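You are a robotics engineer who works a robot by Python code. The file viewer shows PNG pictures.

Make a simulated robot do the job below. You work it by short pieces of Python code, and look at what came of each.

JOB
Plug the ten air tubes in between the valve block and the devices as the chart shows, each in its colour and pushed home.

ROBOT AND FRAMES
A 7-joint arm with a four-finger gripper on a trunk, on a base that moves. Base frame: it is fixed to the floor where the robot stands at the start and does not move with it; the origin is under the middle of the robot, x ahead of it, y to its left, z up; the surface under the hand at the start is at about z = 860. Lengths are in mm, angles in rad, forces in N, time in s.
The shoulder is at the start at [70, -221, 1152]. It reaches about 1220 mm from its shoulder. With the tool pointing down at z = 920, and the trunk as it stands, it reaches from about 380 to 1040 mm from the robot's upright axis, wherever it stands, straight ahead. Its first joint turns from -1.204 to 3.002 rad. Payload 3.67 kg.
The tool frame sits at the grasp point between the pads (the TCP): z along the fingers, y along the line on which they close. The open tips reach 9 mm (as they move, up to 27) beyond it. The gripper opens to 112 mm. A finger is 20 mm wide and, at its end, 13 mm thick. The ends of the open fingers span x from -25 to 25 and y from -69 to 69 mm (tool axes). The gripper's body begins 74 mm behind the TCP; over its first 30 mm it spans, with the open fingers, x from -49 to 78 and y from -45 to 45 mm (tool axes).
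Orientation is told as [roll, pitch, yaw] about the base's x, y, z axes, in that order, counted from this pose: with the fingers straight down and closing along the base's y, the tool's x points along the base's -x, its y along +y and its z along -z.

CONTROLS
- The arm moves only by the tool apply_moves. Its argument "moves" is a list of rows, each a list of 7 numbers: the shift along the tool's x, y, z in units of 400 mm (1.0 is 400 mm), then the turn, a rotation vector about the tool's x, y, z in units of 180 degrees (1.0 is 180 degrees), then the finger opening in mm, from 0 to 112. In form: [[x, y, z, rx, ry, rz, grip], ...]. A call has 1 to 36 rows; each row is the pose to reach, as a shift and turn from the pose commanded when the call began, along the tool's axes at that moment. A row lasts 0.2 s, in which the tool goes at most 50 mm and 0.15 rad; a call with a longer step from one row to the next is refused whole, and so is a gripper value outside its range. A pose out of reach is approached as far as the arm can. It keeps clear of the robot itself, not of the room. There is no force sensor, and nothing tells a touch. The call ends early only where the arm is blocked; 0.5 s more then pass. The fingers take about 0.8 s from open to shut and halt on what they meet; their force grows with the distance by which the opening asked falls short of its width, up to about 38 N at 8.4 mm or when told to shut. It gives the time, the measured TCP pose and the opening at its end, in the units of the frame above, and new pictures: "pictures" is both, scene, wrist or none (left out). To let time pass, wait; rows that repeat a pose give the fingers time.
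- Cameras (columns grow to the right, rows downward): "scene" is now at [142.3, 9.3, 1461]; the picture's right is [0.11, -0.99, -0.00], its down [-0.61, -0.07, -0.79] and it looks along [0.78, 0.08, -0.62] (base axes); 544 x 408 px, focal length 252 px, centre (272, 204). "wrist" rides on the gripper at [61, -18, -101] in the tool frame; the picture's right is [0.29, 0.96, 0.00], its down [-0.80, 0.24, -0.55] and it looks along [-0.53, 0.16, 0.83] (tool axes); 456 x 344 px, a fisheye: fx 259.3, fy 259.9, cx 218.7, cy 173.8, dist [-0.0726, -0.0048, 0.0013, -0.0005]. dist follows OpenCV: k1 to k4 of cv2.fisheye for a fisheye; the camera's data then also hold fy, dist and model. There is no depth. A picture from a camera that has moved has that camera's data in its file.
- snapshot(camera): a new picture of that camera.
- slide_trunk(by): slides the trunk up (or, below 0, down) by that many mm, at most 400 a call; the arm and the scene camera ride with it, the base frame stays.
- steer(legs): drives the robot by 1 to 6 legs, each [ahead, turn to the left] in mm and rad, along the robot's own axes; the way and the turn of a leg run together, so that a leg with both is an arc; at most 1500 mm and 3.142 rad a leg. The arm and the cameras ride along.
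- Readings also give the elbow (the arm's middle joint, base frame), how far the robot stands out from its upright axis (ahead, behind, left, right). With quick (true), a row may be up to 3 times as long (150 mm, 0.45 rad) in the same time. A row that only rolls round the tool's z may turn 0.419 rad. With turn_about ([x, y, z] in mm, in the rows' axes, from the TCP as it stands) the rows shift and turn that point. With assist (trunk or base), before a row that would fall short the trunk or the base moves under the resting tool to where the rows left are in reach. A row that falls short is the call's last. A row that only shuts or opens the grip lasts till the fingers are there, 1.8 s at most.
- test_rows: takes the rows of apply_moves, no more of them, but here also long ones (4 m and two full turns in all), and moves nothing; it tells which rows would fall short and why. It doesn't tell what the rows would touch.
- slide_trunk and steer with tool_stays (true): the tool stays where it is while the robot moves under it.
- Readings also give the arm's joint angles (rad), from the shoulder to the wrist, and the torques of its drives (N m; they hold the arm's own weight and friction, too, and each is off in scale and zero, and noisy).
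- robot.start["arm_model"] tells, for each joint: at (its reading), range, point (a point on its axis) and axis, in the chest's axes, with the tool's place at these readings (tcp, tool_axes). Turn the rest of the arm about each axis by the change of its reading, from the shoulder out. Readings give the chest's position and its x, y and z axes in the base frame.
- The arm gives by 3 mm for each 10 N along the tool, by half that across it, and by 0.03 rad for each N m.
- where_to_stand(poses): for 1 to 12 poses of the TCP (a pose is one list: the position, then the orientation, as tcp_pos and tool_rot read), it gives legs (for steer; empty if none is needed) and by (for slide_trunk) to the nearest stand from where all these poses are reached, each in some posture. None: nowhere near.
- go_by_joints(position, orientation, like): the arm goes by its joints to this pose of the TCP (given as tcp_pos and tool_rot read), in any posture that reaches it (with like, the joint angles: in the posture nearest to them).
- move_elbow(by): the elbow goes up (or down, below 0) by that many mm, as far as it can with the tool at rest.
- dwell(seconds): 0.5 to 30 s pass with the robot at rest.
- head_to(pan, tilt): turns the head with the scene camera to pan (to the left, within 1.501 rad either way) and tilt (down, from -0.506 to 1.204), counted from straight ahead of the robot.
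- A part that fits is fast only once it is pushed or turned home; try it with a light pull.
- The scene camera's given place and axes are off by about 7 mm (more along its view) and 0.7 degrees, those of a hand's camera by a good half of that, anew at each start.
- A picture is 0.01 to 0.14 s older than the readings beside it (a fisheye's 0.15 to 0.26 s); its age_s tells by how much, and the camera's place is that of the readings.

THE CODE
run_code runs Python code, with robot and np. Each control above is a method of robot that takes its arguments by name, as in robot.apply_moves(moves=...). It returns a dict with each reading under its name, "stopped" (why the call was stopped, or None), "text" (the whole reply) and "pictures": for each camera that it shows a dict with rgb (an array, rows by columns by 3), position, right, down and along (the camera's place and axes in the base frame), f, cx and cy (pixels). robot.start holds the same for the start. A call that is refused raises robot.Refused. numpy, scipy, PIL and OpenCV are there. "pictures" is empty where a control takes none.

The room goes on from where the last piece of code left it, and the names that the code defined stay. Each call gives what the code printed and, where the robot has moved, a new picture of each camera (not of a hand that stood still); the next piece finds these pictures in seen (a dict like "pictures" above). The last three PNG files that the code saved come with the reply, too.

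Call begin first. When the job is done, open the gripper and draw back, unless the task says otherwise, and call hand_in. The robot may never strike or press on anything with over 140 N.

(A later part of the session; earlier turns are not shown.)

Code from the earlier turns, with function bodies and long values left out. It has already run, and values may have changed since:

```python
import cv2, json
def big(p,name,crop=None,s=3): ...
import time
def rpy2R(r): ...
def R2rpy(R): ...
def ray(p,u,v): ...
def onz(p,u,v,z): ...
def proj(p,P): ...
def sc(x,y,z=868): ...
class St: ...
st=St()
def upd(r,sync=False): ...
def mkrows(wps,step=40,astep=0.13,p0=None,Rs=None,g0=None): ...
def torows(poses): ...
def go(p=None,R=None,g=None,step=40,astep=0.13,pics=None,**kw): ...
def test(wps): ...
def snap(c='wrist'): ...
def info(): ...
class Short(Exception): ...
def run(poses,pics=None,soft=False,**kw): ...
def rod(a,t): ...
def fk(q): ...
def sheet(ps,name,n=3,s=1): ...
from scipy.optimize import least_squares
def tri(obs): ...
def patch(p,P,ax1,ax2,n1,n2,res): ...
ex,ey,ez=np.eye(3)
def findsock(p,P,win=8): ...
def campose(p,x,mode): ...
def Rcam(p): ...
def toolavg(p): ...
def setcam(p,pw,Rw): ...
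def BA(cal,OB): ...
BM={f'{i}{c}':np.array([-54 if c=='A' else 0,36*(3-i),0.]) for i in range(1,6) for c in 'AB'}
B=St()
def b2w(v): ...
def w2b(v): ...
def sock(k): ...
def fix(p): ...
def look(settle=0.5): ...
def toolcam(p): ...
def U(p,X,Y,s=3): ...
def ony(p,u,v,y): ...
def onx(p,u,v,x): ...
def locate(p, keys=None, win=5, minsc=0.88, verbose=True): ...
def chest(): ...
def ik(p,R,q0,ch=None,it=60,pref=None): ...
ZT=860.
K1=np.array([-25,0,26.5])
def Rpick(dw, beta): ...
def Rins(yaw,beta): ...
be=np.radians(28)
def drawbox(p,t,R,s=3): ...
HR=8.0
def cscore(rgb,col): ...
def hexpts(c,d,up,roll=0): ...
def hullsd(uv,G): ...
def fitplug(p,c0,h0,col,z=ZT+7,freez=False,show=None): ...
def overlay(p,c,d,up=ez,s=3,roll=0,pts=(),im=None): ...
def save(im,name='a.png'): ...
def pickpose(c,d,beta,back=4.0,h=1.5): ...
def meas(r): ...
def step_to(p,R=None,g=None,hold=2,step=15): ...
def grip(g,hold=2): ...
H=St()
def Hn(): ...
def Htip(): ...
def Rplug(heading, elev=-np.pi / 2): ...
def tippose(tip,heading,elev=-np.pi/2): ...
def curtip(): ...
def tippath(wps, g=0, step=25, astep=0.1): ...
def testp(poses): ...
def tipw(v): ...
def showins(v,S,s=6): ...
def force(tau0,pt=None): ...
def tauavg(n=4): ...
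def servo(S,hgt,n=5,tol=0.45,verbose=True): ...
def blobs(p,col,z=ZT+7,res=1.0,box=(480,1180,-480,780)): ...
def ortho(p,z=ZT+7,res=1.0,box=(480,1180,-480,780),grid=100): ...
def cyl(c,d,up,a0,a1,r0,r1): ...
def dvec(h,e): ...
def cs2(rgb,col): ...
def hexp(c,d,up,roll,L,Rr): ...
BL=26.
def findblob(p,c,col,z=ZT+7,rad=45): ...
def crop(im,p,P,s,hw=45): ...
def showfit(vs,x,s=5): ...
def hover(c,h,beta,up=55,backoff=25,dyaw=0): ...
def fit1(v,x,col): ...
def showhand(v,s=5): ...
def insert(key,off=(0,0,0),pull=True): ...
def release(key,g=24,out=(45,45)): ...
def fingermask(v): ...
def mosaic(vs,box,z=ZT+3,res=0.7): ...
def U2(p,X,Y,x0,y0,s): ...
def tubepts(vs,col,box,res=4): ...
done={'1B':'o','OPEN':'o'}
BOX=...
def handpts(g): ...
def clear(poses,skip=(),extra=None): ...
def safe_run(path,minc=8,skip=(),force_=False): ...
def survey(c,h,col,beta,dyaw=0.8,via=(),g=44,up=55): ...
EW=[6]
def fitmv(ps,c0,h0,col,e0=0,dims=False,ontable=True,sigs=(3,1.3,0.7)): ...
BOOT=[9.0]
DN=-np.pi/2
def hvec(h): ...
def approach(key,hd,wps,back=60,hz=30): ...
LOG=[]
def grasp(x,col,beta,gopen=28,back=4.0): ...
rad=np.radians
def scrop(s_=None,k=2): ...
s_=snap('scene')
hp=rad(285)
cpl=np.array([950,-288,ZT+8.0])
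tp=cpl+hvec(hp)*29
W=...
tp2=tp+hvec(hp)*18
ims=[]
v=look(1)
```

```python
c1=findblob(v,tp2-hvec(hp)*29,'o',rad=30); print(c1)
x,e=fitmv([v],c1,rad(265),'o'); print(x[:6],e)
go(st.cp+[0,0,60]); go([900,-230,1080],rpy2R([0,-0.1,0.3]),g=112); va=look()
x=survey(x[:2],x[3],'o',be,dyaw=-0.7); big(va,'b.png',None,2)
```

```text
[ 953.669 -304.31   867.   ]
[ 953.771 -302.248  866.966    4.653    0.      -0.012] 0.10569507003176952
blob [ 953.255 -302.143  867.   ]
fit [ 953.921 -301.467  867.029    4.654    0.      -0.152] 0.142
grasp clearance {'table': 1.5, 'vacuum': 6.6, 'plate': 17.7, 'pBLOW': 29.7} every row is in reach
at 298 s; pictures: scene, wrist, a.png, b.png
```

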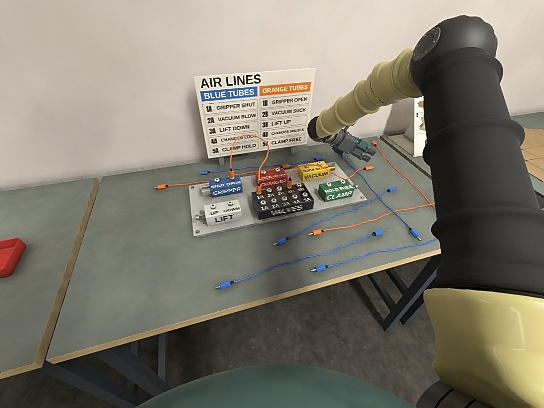

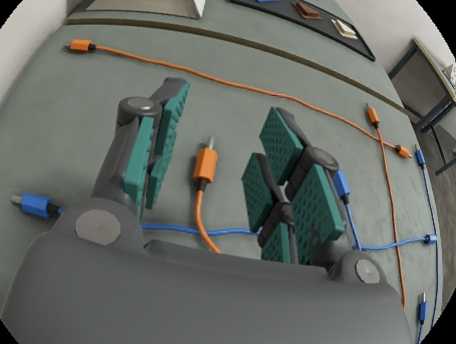

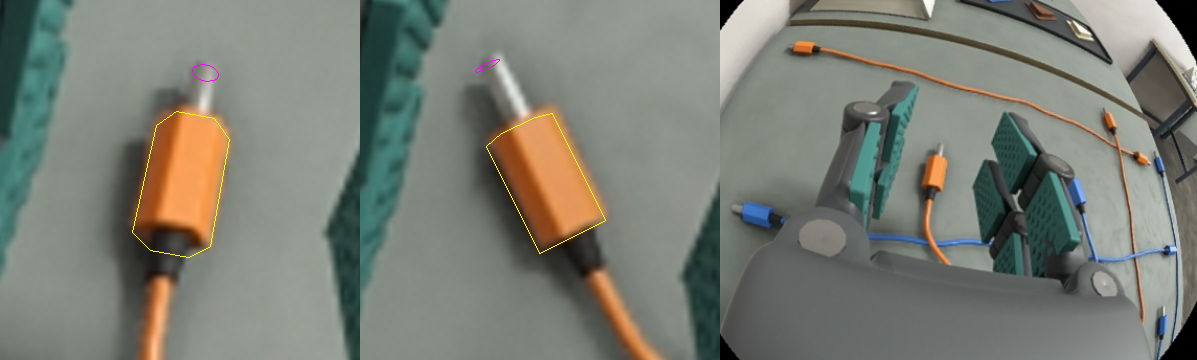

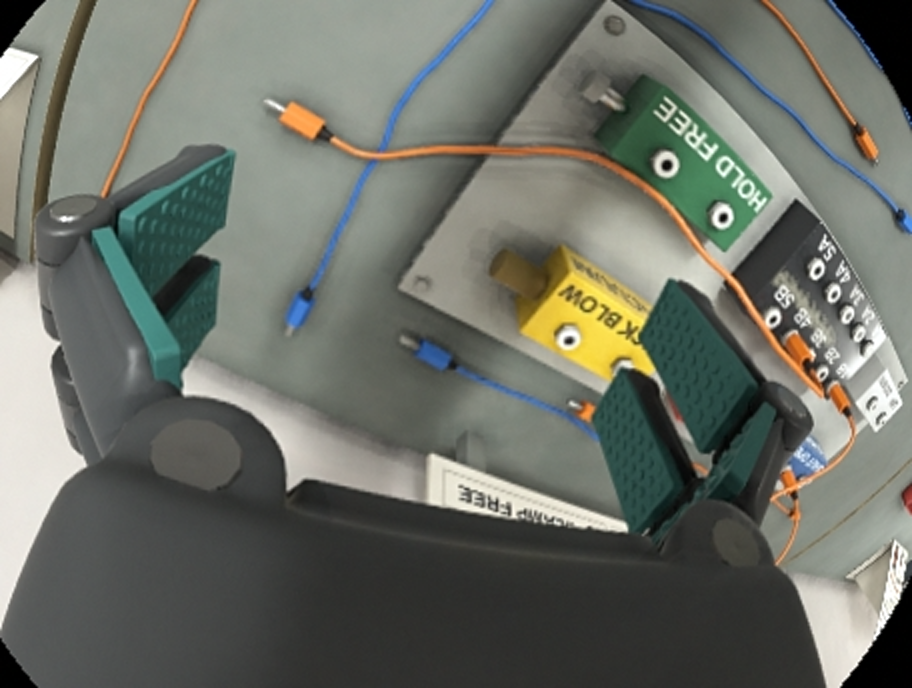

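```python
import inspect
ET=[0.0]
def fitmv(ps,c0,h0,col,e0=0,dims=False,ontable=True,sigs=(3,1.3,0.7)):
    Ss=[cs2(p['rgb'],col) for p in ps]; nv=len(ps); x=np.array([*c0,h0,e0,0.0,BOOT[0],HR]+[0.2]*nv+[0,0]*nv+[0]*nv,float)
    for sig in sigs:
        RO=[]; d,up=dvec(x[3],x[4])
        for p,S_ in zip(ps,Ss):
            uv=proj(p,hexp(x[:3],d,up,x[5],BL,x[7])); ub=proj(p,cyl(x[:3],d,up,-BL/2,-BL/2-14,4,4)); al=np.vstack([uv,ub]); m=int(3+3*sig)
            u0,v0=np.maximum(al.min(0).astype(int)-m,0);u1,v1_=np.minimum(al.max(0).astype(int)+m,[S_.shape[1]-1,S_.shape[0]-1])
            G=np.stack(np.meshgrid(np.arange(u0,u1+1),np.arange(v0,v1_+1)),-1).astype(float)
            Sb=cv2.GaussianBlur(S_,(0,0),sig) if sig>1 else S_
            Wt=(hullsd(proj(p,cyl(x[:3],d,up,BL/2,BL/2+16,3,3)),G)>0.7)&(hullsd(uv,G)<2+2*sig)
            if sig<2: Wt|=hullsd(ub,G)<0
            if sig>2: Wt[:]=True
            RO.append((G[Wt],Sb[v0:v1_+1,u0:u1+1][Wt]))
        sg=lambda t:1/(1+np.exp(np.clip(t/(sig*0.65),-30,30)))
        def f(x):
            d,up=dvec(x[3],x[4]); P=hexp(x[:3],d,up,x[5],BL,x[7]); out=[]
            Pb=cyl(x[:3],d,up,-BL/2,-BL/2-x[6],4.0,3.0); Pt=cyl(x[:3],d,up,-BL/2-x[6],-BL/2-x[6]-25,2.2,2.2)
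            for i,(p,(G,T)) in enumerate(zip(ps,RO)):
                o=x[8+nv+2*i:10+nv+2*i]; M=sg(hullsd(proj(p,P)+o,G)-x[8+i])
                behind=(p['position']-x[:3])@d<-BL/2
                bt=sg(hullsd(proj(p,Pb)+o,G)); tb=sg(hullsd(proj(p,Pt)+o+[x[8+3*nv+i],0],G)-x[8+i])
                M=np.maximum(M*(1-bt),tb) if behind else np.maximum(M,tb*(1-bt))
                out.append(M-T)
            zr=ZT+6.9+abs(x[4])*13
            out.append([(x[2]-zr)*(2.0 if ontable else 0.02),(x[4]-ET[0])*(EW[0] if sig<2 else 200),x[5]*(2 if sig<2 else 20),(x[6]-BOOT[0])*(0.05 if dims else 30),(x[7]-HR)*30])
            out.append((x[8:8+nv]-0.2)*2); out.append(x[8+nv:8+3*nv]*(0.7 if nv>1 else 10)); out.append(x[8+3*nv:])
            return np.concatenate(out)
        s=least_squares(f,x,x_scale=[1,1,1,.05,.05,.2,1,1]+[1]*(4*nv),max_nfev=25,loss='soft_l1',f_scale=0.35); x=s.x
    return x,np.sqrt(np.mean(s.fun**2))
TB={'o':0.05,'b':0.05}
def grasp(x,col,beta,gopen=28,back=4.0,usetilt=True):
    EW[0]=300; ET[0]=0
    d,_=dvec(x[3],0); p,R=pickpose(x[:3],d,beta,back,h=1.6)
    c=clear([(p,R,gopen)]); c.pop('table',None); print('clearance',c)
    if c and min(c.values())<3: raise Short('too close')
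    go(p+[0,0,22]-d*4,R,gopen,step=20)
    v=step_to(p+[0,0,11],R,gopen,hold=3); off=v['t']-st.cp
    x,e=fit1(v,x,col); print('fit',x[:6],round(e,3),'off',off)
    if e>0.25: big(v,'g.png',None,2); raise Short('bad fit')
    d,_=dvec(x[3],0); p,R=pickpose(x[:3],d,beta,back,h=1.6)
    v=step_to(p+[0,0,3]-off*0.8,R,hold=3); tau=st.tau.copy(); zc0=st.cp[2]
    for i in range(4):
        er=v['t']-p
        if i>0 and abs(er[2])<0.7 and np.linalg.norm(er[:2])<1.3: break
        if zc0-st.cp[2]>7: print('does not get down'); break
        v=step_to(st.cp-er*0.85,R,hold=3)
    x,e=fit1(v,x,col); EW[0]=3; xf,_=fit1(v,x,col); EW[0]=300
    if usetilt and abs(xf[4]-TB[col])>0.035:
        ET[0]=xf[4]-TB[col]; x,e=fit1(v,xf,col); ET[0]=0
    print('fit',x[:6],round(e,3),'err',v['t']-p,'free tilt',xf[4].round(3),'F',force(tau,K1).round(1))
    im0=crop(overlay(v,x[:3],*dvec(x[3],x[4]),s=4,roll=x[5]),v,x[:3],4,65)
    dw,_=dvec(x[3],x[4]); ch=v['R'].T@(x[:3]-v['t']); dh=v['R'].T@dw; print('in hand',ch,dh)
    vg=grip(0); LOG.append((v,vg,x))
    ch[1]=-0.3; dh[1]=0; dh/=np.linalg.norm(dh); H.c=ch;H.d=dh;H.col=col;H.roll=0;H.h=x[3];H.e=x[4]
    v=step_to(st.cp+[0,0,25]); print('width',st.w)
    save(np.hstack([im0,showhand(vg,4),showhand(v,4)]),'g.png')
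    return v
v=grasp(x,'o',rad(30.5))
```

```text
clearance {'vacuum': 13.5, 'plate': 22.5, 'pBLOW': 38.8}
fit [ 954.91  -300.614  868.696    4.639    0.001   -0.07 ] 0.142 off [ 1.828  0.098 -1.218]
fit [ 952.594 -301.305  868.054    4.65     0.07     0.006] 0.09 err [-1.528  1.079  0.666] free tilt 0.119 F [ 0.5 -1.  -0.8]
in hand [-16.998   0.705  28.614] [ 0.568 -0.012  0.823]
width 16.0
at 306 s; pictures: scene, wrist, g.png
```

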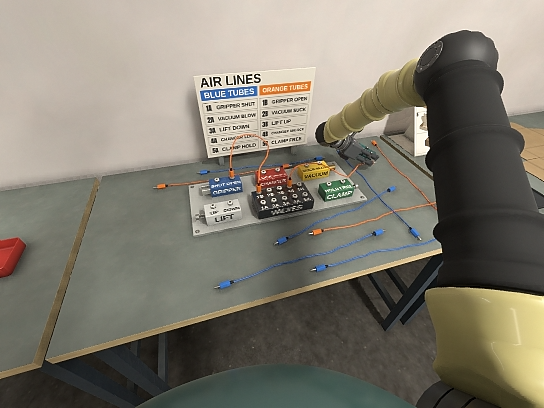

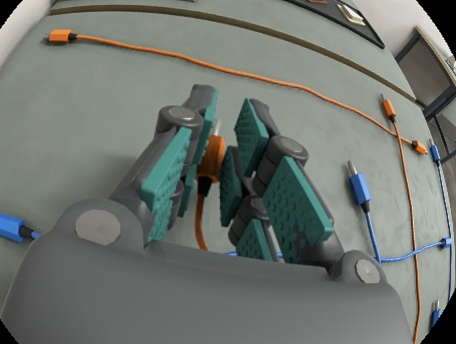

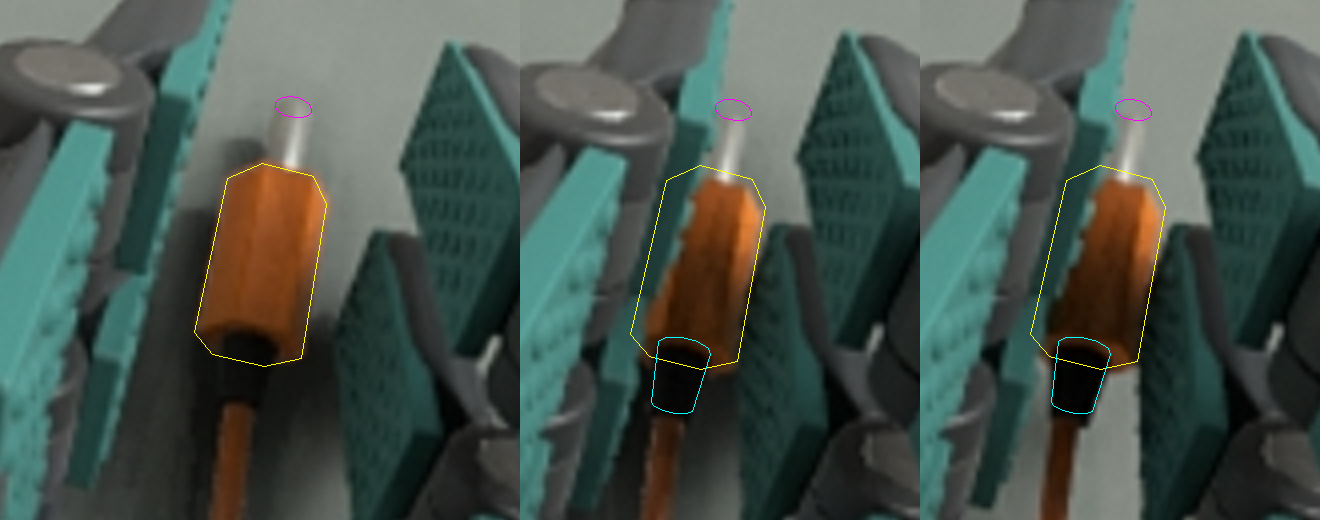

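```python
def fithand(v,vg,col,c0,d0,tw=3,t0=0):
    # v: picture with the plug in hand; vg: pose at the moment of the grasp (the table bounds the plug from below)
    p=toolcam(v); S_=cs2(v['rgb'],col)
    G=np.stack(np.meshgrid(np.arange(190,236),np.arange(120,205)),-1).astype(float); T=S_[120:205,190:236]
    u,w=G[...,0],G[...,1]
    Wt=(u>np.interp(w,[120,132,170,180,205],[214,210.5,199,196.5,192]))&(u<np.interp(w,[120,146,156,180,205],[236,230,224.5,218.5,218.5]))
    G=G[Wt];T=T[Wt]; upT=vg['R'].T@ez; z0=vg['t'][2]; b0=np.arctan2(d0[0],d0[2]); bflat=np.arctan2(-upT[2],upT[0])
    def geo(x):
        d=np.array([np.sin(x[3]),x[6],np.cos(x[3])]); d/=np.linalg.norm(d); n=np.array([np.cos(x[3]),0,-np.sin(x[3])]); return x[:3],d,n
    x=np.array([c0[0],-0.3,c0[2],b0,0.1,0,0,0])
    for sig in (1.3,0.7):
        sg=lambda t:1/(1+np.exp(np.clip(t/(sig*0.65),-30,30)))
        def f(x):
            c,d,n=geo(x)
            M=sg(hullsd(proj(p,hexp(c,d,n,x[7],BL,HR)),G)-x[4]); bt=sg(hullsd(proj(p,cyl(c,d,n,-BL/2,-BL/2-8.7,4.0,3.0)),G))
            tb=sg(hullsd(proj(p,cyl(c,d,n,-BL/2-8.7,-BL/2-34,2.2,2.2))+[x[5],0],G)-x[4]); M=np.maximum(M*(1-bt),tb)
            e=x[3]-bflat
            return np.r_[(M-T)*np.where(G[:,1]<160,1,0.7),(z0+upT@c-(ZT+7.2+max(0,abs(e-0.03)-0.03)*13))*3,(e-t0)*tw,(x[4]-0.1)*3,x[5],(x[1]+0.3)*2,x[6]*20,x[7]*5]
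        s=least_squares(f,x,x_scale=[1,1,1,.05,1,1,.05,.2],loss='soft_l1',f_scale=0.3,max_nfev=30); x=s.x
    c,d,n=geo(x); return c.copy(),d,x[3]-bflat,np.sqrt(np.mean(s.fun**2))
for v_,vg_,x_ in LOG:
    ch=v_['R'].T@(x_[:3]-v_['t']); dh=v_['R'].T@dvec(x_[3],x_[4])[0]
    print(ch,dh,'tip',ch+29*dh)
    for tw in (3,300):
        c,d,e,r_=fithand(vg_,vg_,'o',ch,dh,tw); print('   ',tw,c,d,round(e,3),round(r_,3),'tip',c+29*d)
    print((vg_['t']-v_['t']))
vh=look(); print(fithand(vh,LOG[-1][1],'o',H.c,H.d))
```

```text
[-18.536  -0.083  26.761] [0.507 0.014 0.862] tip [-3.844  0.323 51.76 ]
    3 [-18.784  -0.491  28.341] [0.569 0.007 0.823] 0.075 0.081 tip [-2.296 -0.288 52.198]
    300 [-19.036  -0.414  28.172] [0.506 0.016 0.862] 0.0 0.089 tip [-4.363  0.06  53.181]
[1.142 0.253 1.15 ]
[-16.998   0.705  28.614] [ 0.568 -0.012  0.823] tip [-0.526  0.353 52.48 ]
    3 [-17.908  -0.489  27.159] [0.599 0.002 0.801] 0.108 0.094 tip [-0.543 -0.42  50.385]
    300 [-18.412  -0.33   27.344] [0.51  0.018 0.86 ] 0.001 0.109 tip [-3.636  0.185 52.291]
[ 1.162 -0.854 -0.207]
(array([-17.803,  -0.367,  27.354]), array([ 0.598, -0.001,  0.801]), np.float64(0.10738834121837171), np.float64(0.11520962596962485))
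at 307 s; pictures: scene, wrist
```

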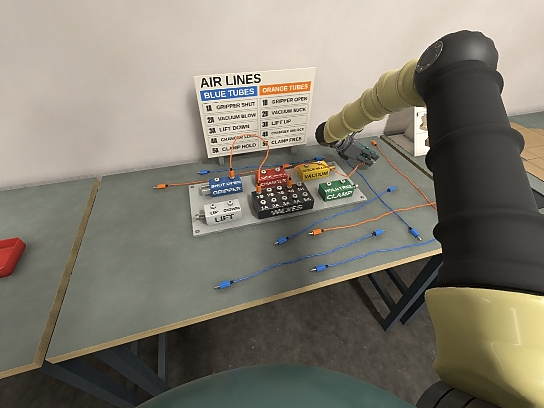

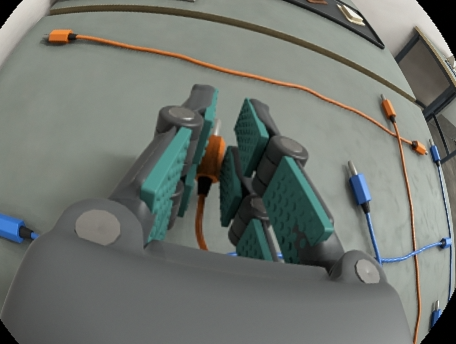

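```python
H.d=np.array([0.545,0,0.838]); H.d/=np.linalg.norm(H.d); H.c=np.array([-2.4,-0.3,49.8])-29*H.d; H.e=0.045
save(showhand(vh),'g.png')
hd=rad(312)
W=[(curtip(),H.h,H.e),([950,-280,1000],H.h,-0.6),([950,-170,1060],rad(285),-1.4),([970,-30,1030],rad(305),DN)]
print(testp(tippath(W)),clear(tippath(W)))
ims=[]
for i,j in ((0,2),(2,3)):
    safe_run(tippath(W[i:j+1])); ims.append(scrop())
save(np.hstack(ims),'b.png')
v=approach('UNLOCK',hd,[W[-1]],back=20,hz=50)
```

```text
every row is in reach {}
CHECK every row is in reach {'chart': -10.4, 'changer': 28.4}
Traceback (most recent call last):
  File "code53", line 11, in <module>
    v=approach('UNLOCK',hd,[W[-1]],back=20,hz=50)
  File "code40", line 7, in approach
    safe_run(path,minc=4,skip=(key,)); v=locate(look()); info(); print('tip-sock',tipw(v)-S)
    ~~~~~~~~^^^^^^^^^^^^^^^^^^^^^^^^^
  File "code37", line 34, in safe_run
    if not force_: raise Short('not run')
                   ^^^^^^^^^^^^^^^^^^^^^^
Short: not run
at 312 s; pictures: scene, wrist, g.png, b.png
```

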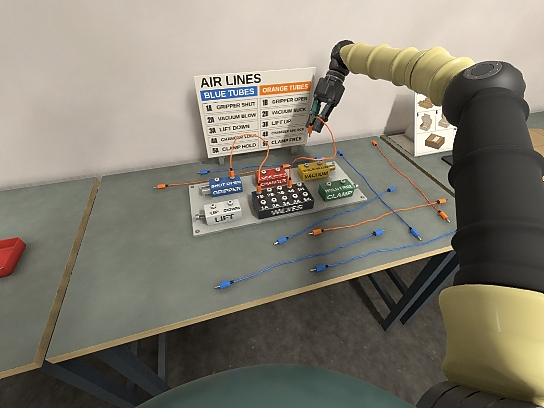

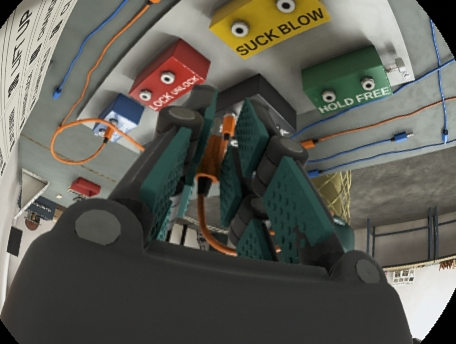

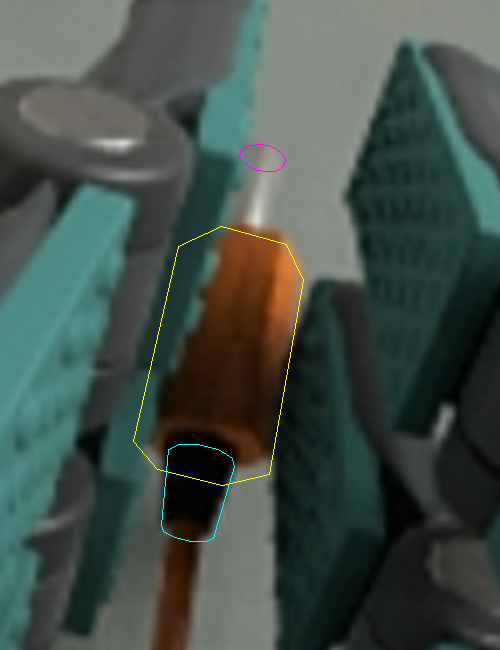

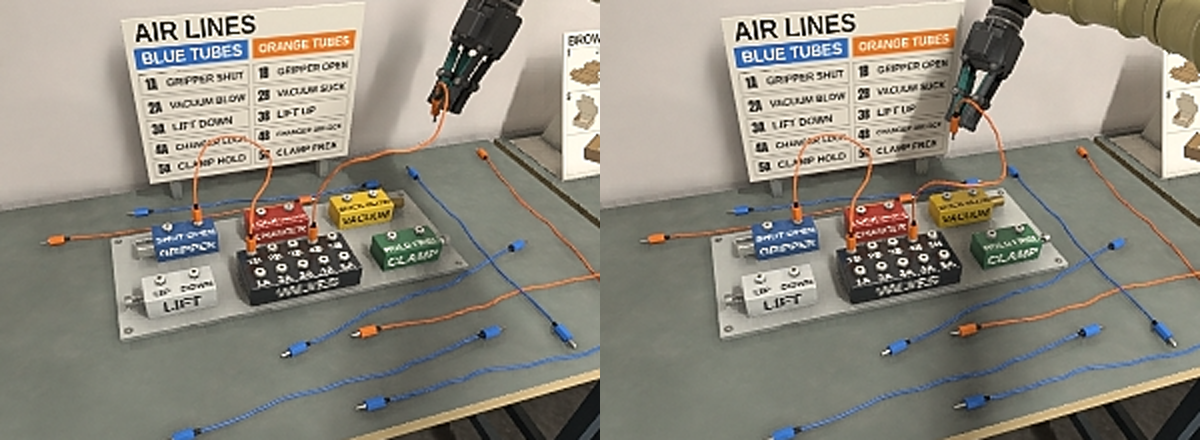

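```python
for h_ in (275,285,295,300): print(h_,clear([(*tippose(sock('UNLOCK')+[0,0,z_],rad(h_)),16) for z_ in (-16,20,50)],('UNLOCK',)))
v=approach('UNLOCK',rad(288),[W[-1],([965,0,1010],rad(288),DN)],back=20,hz=50)
```

```text
275 {'changer': 9.5, 'plate': 34.6}
285 {'changer': 9.5, 'plate': 34.6}
295 {'changer': 8.5, 'plate': 34.6, 'pLOCK': 38.7}
300 {'changer': 8.8, 'chart': 28.5, 'plate': 34.6, 'pLOCK': 37.1}
locate ['5A', '5B'] dx [-0.1  1.2  0.1] [ 0.    -0.001  0.   ] px 0.05
t 315.5 p [968.   56.9 971.8] err [ 1.7 -1.1  1.3] rerr [-0.002  0.003  0.003] w 16.0 q [ 1.939  0.686  0.894  1.225 -0.539 -1.286 -1.67 ]
tip-sock [ 0.639 -0.401 13.309]
home clearance {'changer': 9.2, 'plate': 34.3} open {'changer': 9.2, 'plate': 34.3}
at 315 s; pictures: scene, wrist, a.png
```

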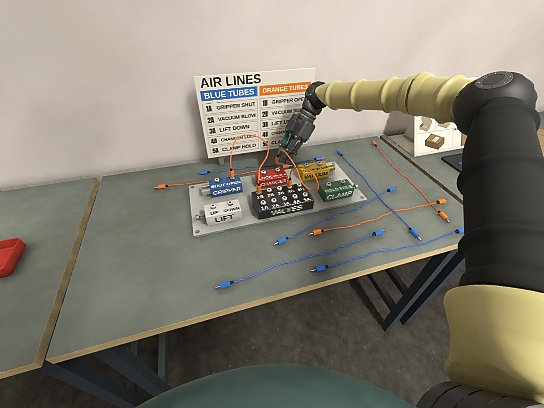

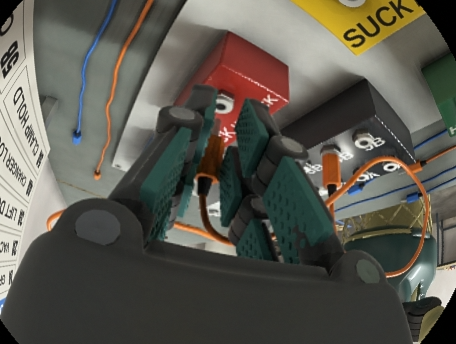

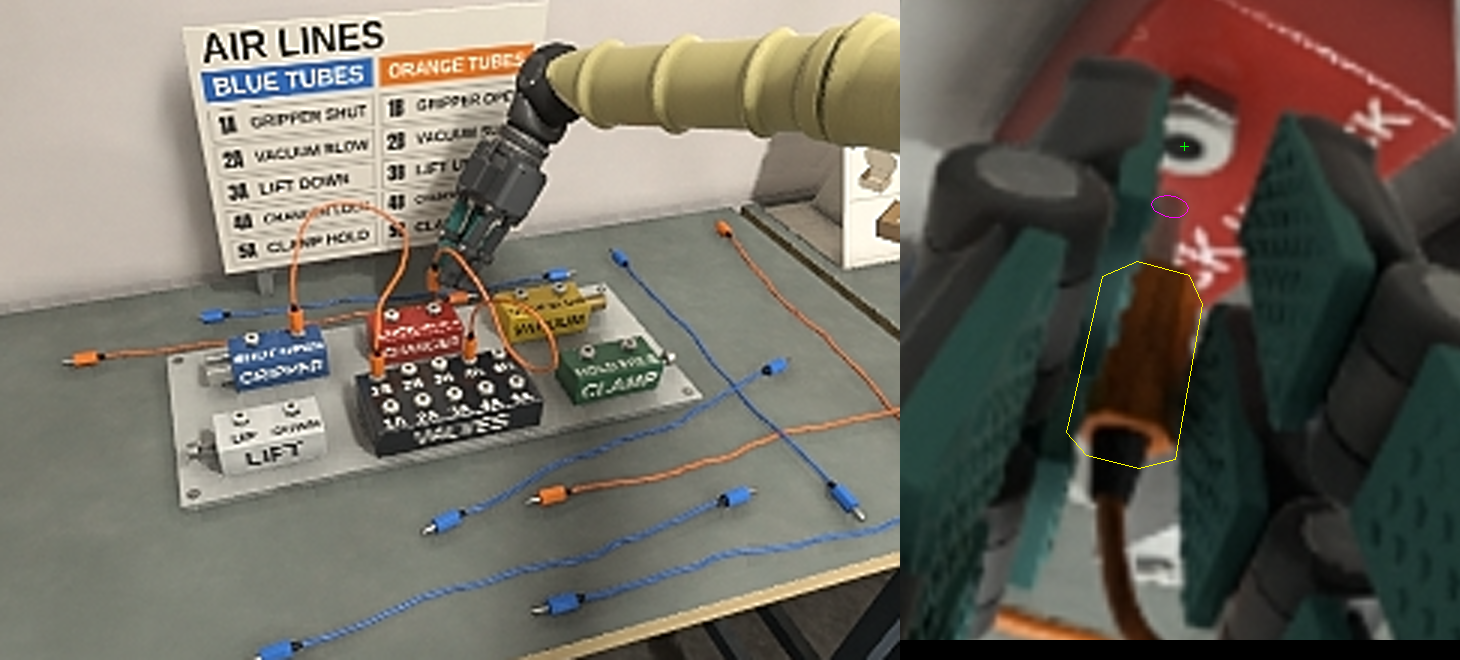

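```python
ok=insert('UNLOCK')
if ok:
    done['UNLOCK']='o'; hv=release('UNLOCK')
```

```text
servo 2 [ 0.6  -0.48 10.31]
servo 3 [-0.46  0.5   1.11]
servo 3 [-0.37  1.04  0.31]
servo 3 [ 0.48  0.04 -0.22]
servo 3 [ 0.52  0.02 -0.2 ]
servo 3 [-0.65  0.   -0.59]
0.5 tip [-0.9  0.7  0.9] lag 0.4 F [ 0.3 -0.5 -0.1] 16.0 3
-2 tip [-0.8  0.  -1.9] lag 0.1 F [ 1.2 -1.2  0.4] 16.0 3
-4.5 tip [-0.5 -0.3 -3. ] lag 1.5 F [ 2.1 -1.8  2.7] 16.0 3
-7.5 tip [ 0.5 -0.7 -6. ] lag 1.5 F [-0.2 -1.5  2.2] 16.0 4
-11 tip [ 0.3 -0.6 -7.7] lag 3.3 F [ 0.1 -0.1  4.6] 16.0 4
-15 tip [ 0.3 -0.6 -9.4] lag 5.6 F [ 2.3 -0.  10.9] 16.0 4
-19 tip [  0.3  -0.6 -13.6] lag 5.4 F [ 2.6 -0.9  9.4] 16.0 4
-22 tip [  0.3  -0.5 -14.3] lag 7.7 F [ 2.3 -1.8 12.9] 16.0 4
-25 tip [  0.1  -0.3 -14.5] lag 10.5 F [ 2.3 -0.3 18.9] 16.0 4
-28 tip [ -0.    0.1 -14.6] lag 13.4 F [ 4.2 -2.  23.7] 16.0 4
-31 tip [  0.1   0.2 -14.6] lag 16.4 F [ 1.8 -2.5 27.2] 16.0 4
HARD
NOT OK
at 334 s; pictures: scene, wrist, i.png
```

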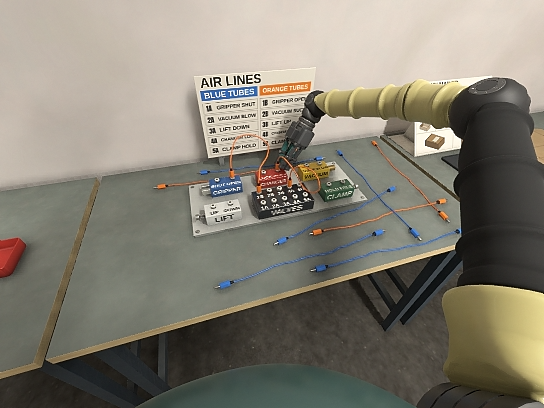

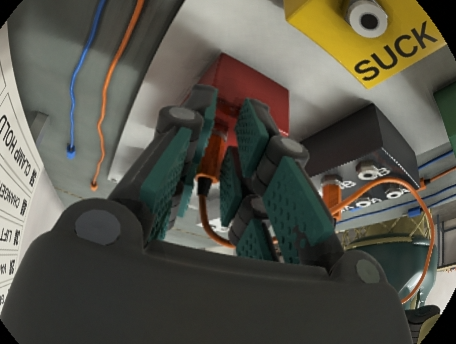

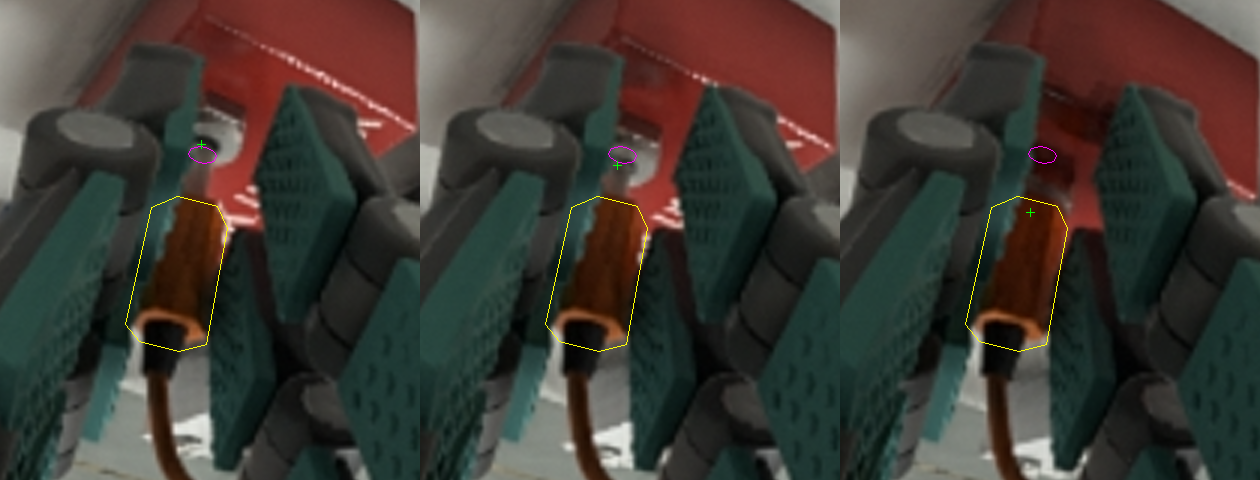

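```python
def pulltest(key,amt=4.5):
    S=sock(key)
    v=locate(step_to(H.P0+[0,0,H.depth+amt-H.z0],hold=3),verbose=False); e=tipw(v)-S
    print('pull: tip',e.round(1),'F',force(H.tau0).round(1)); ok=e[2]<H.depth+0.8
    step_to(H.P0+[0,0,H.depth-H.z0-0.5],hold=2); return ok
print(pulltest('UNLOCK',5))
hv=release('UNLOCK'); done['UNLOCK']='o'
```

```text
pull: tip [  0.1  -0.6 -14.1] F [ 2.9  2.4 -9.3]
True
at 339 s; pictures: scene, wrist, r.png
```

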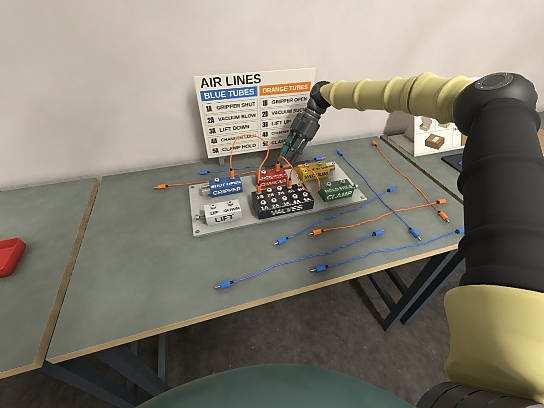

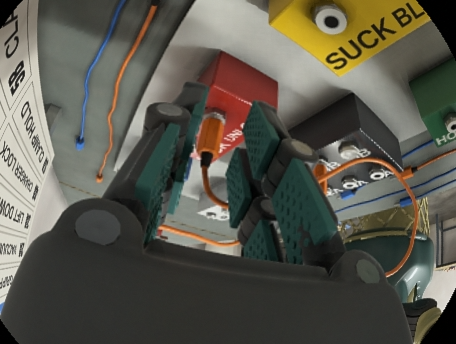

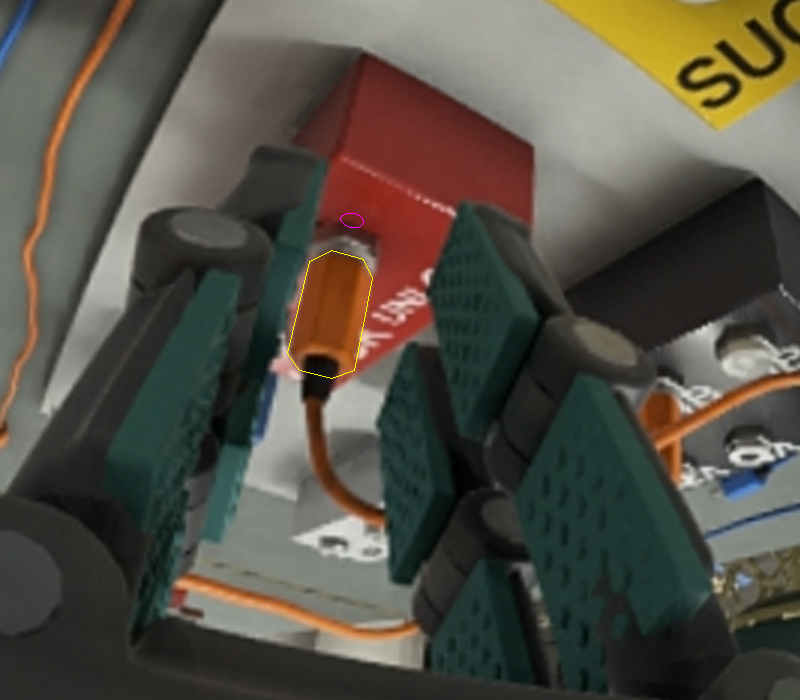

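```python
go(st.cp+hv*40+[0,0,40]); go(st.cp+hv*40+[0,0,90]); go([800,-150,1170],rpy2R([0,-0.1,0.9])); go([760,50,1200],rpy2R([0,0,0]),g=112); va=look()
go([680,20,1060],rpy2R([0,-0.7,0.1])); vb=look(); go([660,-200,1080],rpy2R([0,-0.7,0.8])); vc=look()
big(np.hstack([v_['rgb'][:260] for v_ in (va,vb)]),'a.png',None,2); big(vc['rgb'][:260],'b.png',None,2); save(scrop(k=4),'c.png')
```

```text
at 351 s; pictures: scene, wrist, a.png, b.png, c.png
```

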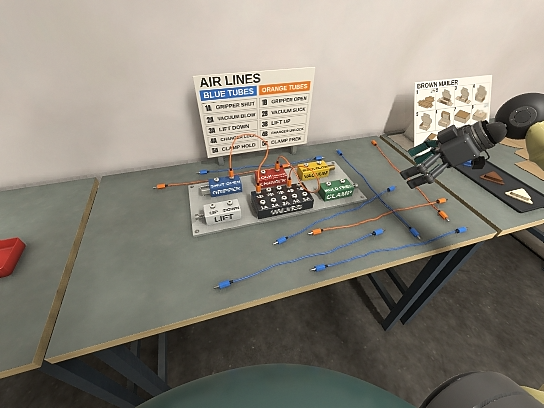

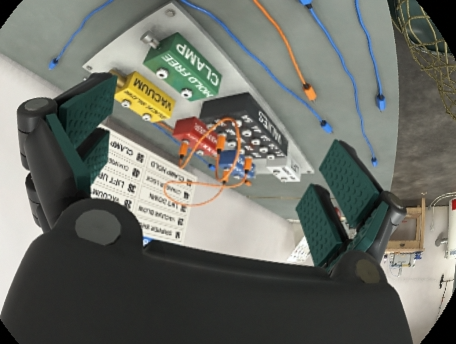

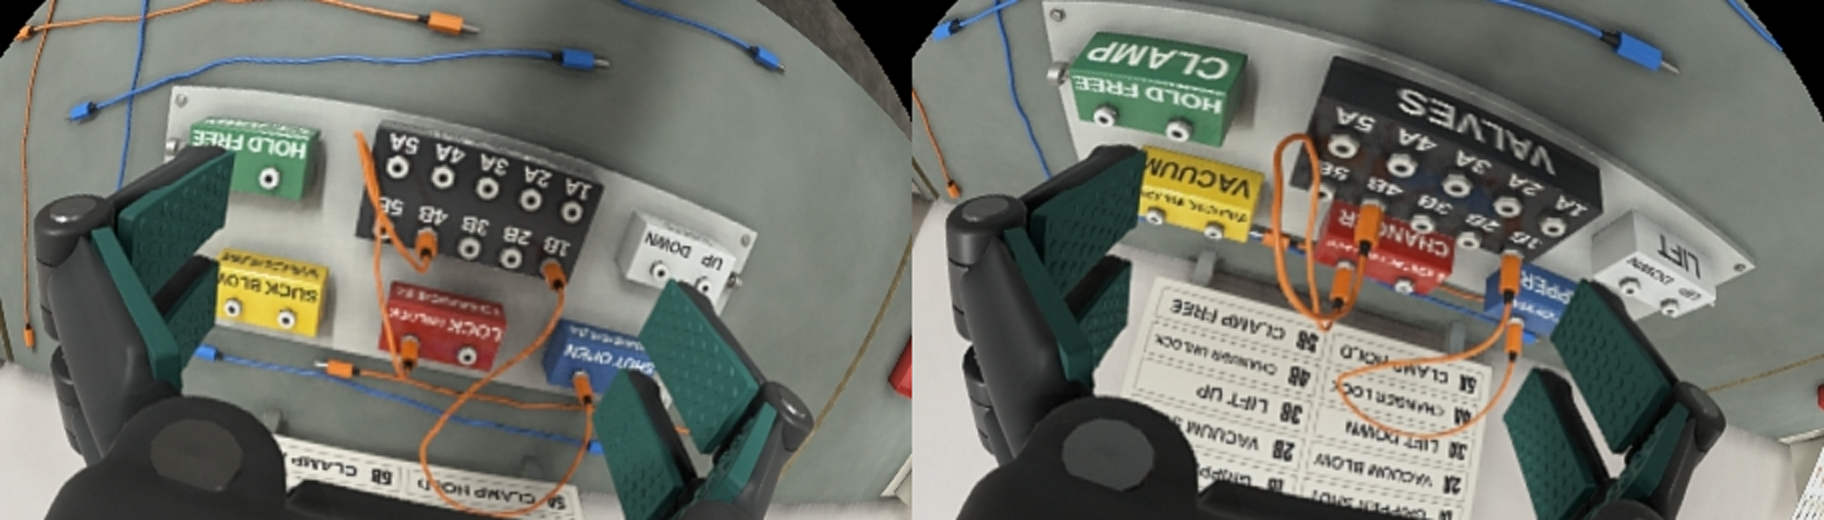

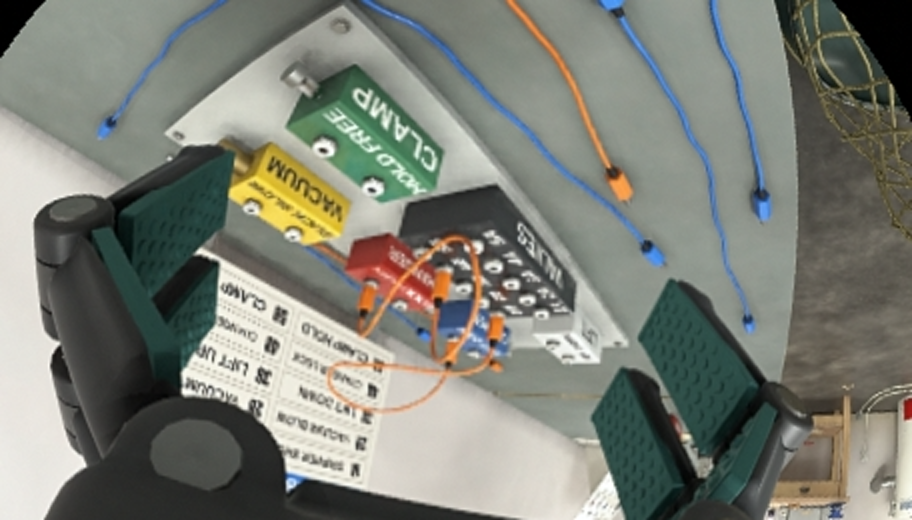

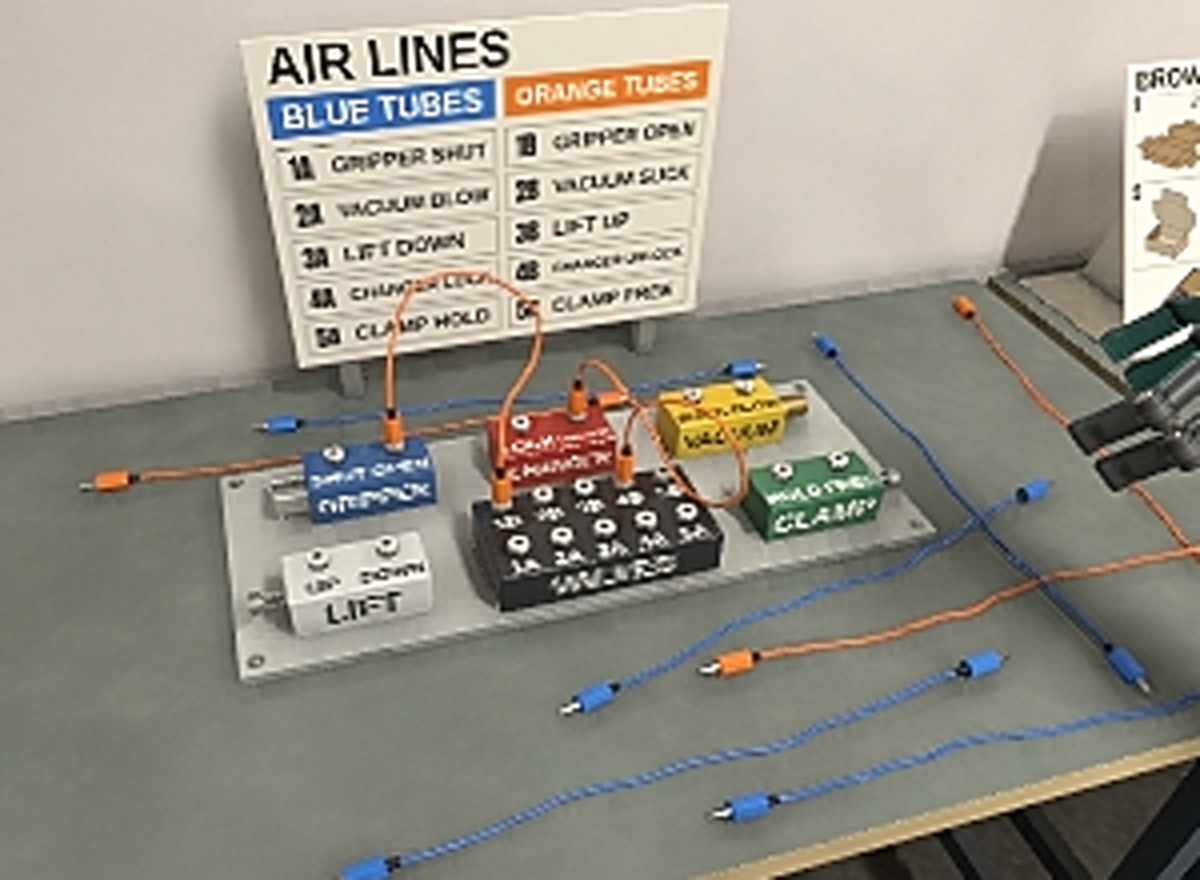

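```python
from scipy import ndimage as ndi
import PIL.ImageDraw as ID
def carve(vs,cols='ob',box=(-200,240,-330,330,-30,260),res=2.5,tol=1.6,minv=3):
    g=np.stack(np.meshgrid(*[np.arange(box[2*i],box[2*i+1],res) for i in range(3)],indexing='ij'),-1).reshape(-1,3).astype(np.float32)
    out={}
    for col in cols:
        idx=np.arange(len(g)); cnt=np.zeros(len(g),np.int8)
        for v in vs:
            f=v['rgb'].astype(np.float32); r_,g_,b_=f[...,0],f[...,1],f[...,2]
            m=(((r_-b_)/(r_+b_+20)>0.17)&((r_-g_)/(r_+g_+20)>0.07)&((g_-b_)/(g_+b_+20)>0.06)) if col=='o' else (((b_-r_)/(r_+b_+20)>0.18)&((b_-g_)/(g_+b_+20)>0.08))
            dt=cv2.distanceTransform((~m).astype(np.uint8),cv2.DIST_L2,5); fm=fingermask(v)>0
            P=B.o+g[idx]@rod(ez,B.th).T
            uv=np.round(proj(v,P)).astype(int); ins=(uv[:,0]>=0)&(uv[:,0]<456)&(uv[:,1]>=0)&(uv[:,1]<344); uv[~ins]=0
            vis=ins&~fm[uv[:,1],uv[:,0]]; hit=dt[uv[:,1],uv[:,0]]<tol
            cnt[idx[vis&hit]]+=1; idx=idx[~vis|hit]
        idx=idx[cnt[idx]>=minv]; out[col]=g[idx]
    return out
def plot3(out,name='a.png',s=1.6):
    W_,H_=int(680*s),int(460*s); top=np.full((H_,W_,3),255,np.uint8); fr=np.full((int(310*s),W_,3),255,np.uint8); sd_=np.full((H_,int(310*s),3),255,np.uint8)
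    T=lambda p:(int((340-p[1])*s),int((250-p[0])*s)); F=lambda p:(int((340-p[1])*s),int((270-p[2])*s)); Sd=lambda p:(int((p[2]+40)*s),int((250-p[0])*s))
    for k,b in BOX.items():
        if k in ('wall','feet'): continue
        cv2.rectangle(top,T((b[0],b[2],0)),T((b[1],b[3],0)),(170,170,170),1)
    for z_ in range(0,260,50):
        cv2.line(fr,F((0,340,z_)),F((0,-340,z_)),(225,225,225),1); cv2.putText(fr,str(z_),F((0,338,z_)),0,0.4,(0,0,0))
        cv2.line(sd_,Sd((250,0,z_)),Sd((-210,0,z_)),(225,225,225),1); cv2.putText(sd_,str(z_),Sd((240,0,z_)),0,0.4,(0,0,0))
    for col,P in out.items():
        for p in P[np.argsort(P[:,2])]:
            t=np.clip(p[2]/200,0,1); c_=(int(130+125*t),int(40+140*t),0) if col=='o' else (0,int(20+160*t),int(130+125*t))
            for im,fn in ((top,T),(fr,F),(sd_,Sd)): cv2.circle(im,fn(p),1,c_,-1)
    for k,p in BM.items():
        cv2.circle(top,T(p),int(8*s),(0,0,0) if k in done else (0,160,0),1); cv2.putText(top,k,(T(p)[0]-12,T(p)[1]+26),0,0.38,(0,0,0))
        cv2.circle(fr,F(p),3,(0,160,0),1); cv2.circle(sd_,Sd(p),3,(0,160,0),1)
    save(np.vstack([np.hstack([top,sd_]),np.hstack([fr,np.full((fr.shape[0],sd_.shape[1],3),255,np.uint8)])]),name)
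t_=time.time(); vs=[locate(v_) for v_ in (va,vb,vc)]
out=carve(vs,'o'); plot3(out,s=1.3); print(time.time()-t_)
```

```text
locate ['1A', '2A', '2B', '3A', '3B', '4A', '5A', 'LOCK', 'DOWN', 'UP', 'BLOW', 'SUCK', 'HOLD'] dx [-0.5  1.1  0.6] [-0.001  0.    -0.   ] px 0.05
locate ['1A', '2A', '2B', '3A', '3B', '4A', '5A', 'DOWN', 'HOLD', 'FREE'] dx [-0.   0.8  0.4] [ 0.001 -0.    -0.   ] px 0.05
locate ['HOLD', 'FREE'] dx [-0.1 -1.6 -0.5] [-0.001  0.    -0.   ] px 0.04
7.8181540966033936
at 351 s; pictures: a.png
```

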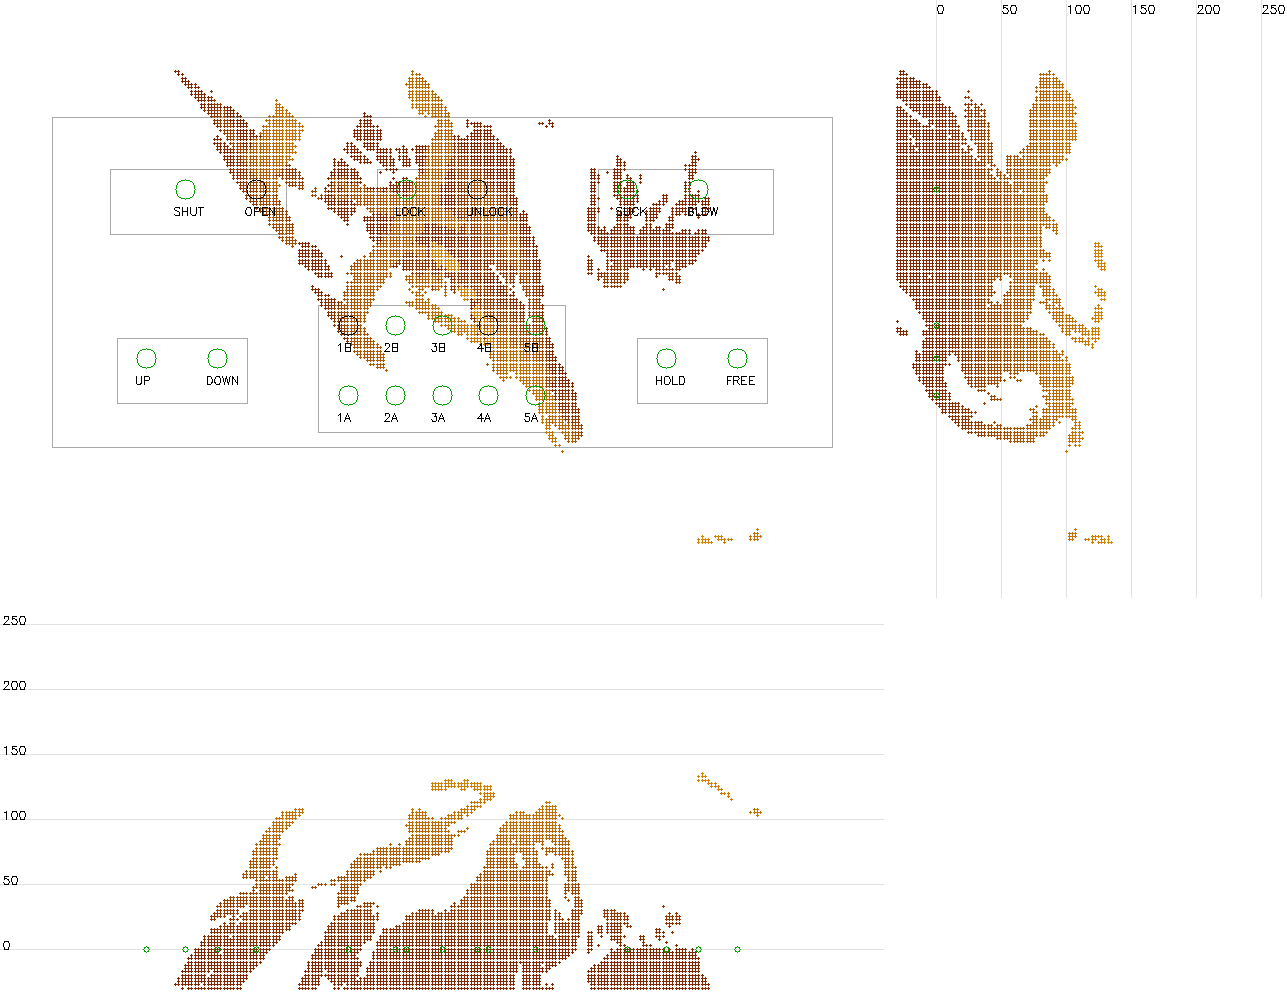

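```python
def tubemask(rgb,col):
    hsv=cv2.cvtColor(cv2.resize(rgb,None,fx=2,fy=2,interpolation=cv2.INTER_CUBIC),cv2.COLOR_RGB2HSV_FULL).astype(np.float32); h=hsv[...,0]*360/255; s=hsv[...,1]/255; val=hsv[...,2]
    if col=='o': return (h>13)&(h<37)&(s>0.36)&(val>50)
    return (h>200)&(h<230)&(s>0.4)&(val>50)
def carve(vs,cols='ob',box=(-200,240,-330,330,-42,260),res=2.5,tol=0.7,minv=3):
    g=np.stack(np.meshgrid(*[np.arange(box[2*i],box[2*i+1],res) for i in range(3)],indexing='ij'),-1).reshape(-1,3).astype(np.float32)
    keep=np.ones(len(g),bool)
    for k,b in BOX.items():
        if k in('plate','feet'): continue
        keep&=~((g[:,0]>b[0]-4)&(g[:,0]<b[1]+4)&(g[:,1]>b[2]-4)&(g[:,1]<b[3]+4)&(g[:,2]<b[5]+1))
    g=g[keep]; out={}
    for col in cols:
        idx=np.arange(len(g)); cnt=np.zeros(len(g),np.int8)
        for v in vs:
            dt=cv2.distanceTransform((~tubemask(v['rgb'],col)).astype(np.uint8),cv2.DIST_L2,5)/2; fm=fingermask(v)>0
            P=B.o+g[idx]@rod(ez,B.th).T
            uv=np.round(proj(v,P)*2+0.5).astype(int); ins=(uv[:,0]>=0)&(uv[:,0]<912)&(uv[:,1]>=0)&(uv[:,1]<688); uv[~ins]=0
            vis=ins&~fm[uv[:,1]//2,uv[:,0]//2]; hit=dt[uv[:,1],uv[:,0]]<tol
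            cnt[idx[vis&hit]]+=1; idx=idx[~vis|hit]
        idx=idx[cnt[idx]>=minv]; out[col]=g[idx]
    return out
go([660,100,1120],rpy2R([0,-0.5,0])); go([680,330,1090],rpy2R([0,-0.6,-0.7])); vd=look()
vs.append(locate(vd))
out=carve(vs,'o'); plot3(out,s=1.3); big(vd['rgb'][:260],'b.png',None,2)
```

```text
locate ['1A', '2A', '2B', '3A', '3B', '4A', 'SHUT', 'DOWN', 'UP'] dx [0.4 1.6 0.2] [-0.    -0.     0.001] px 0.04
at 355 s; pictures: scene, wrist, a.png, b.png
```

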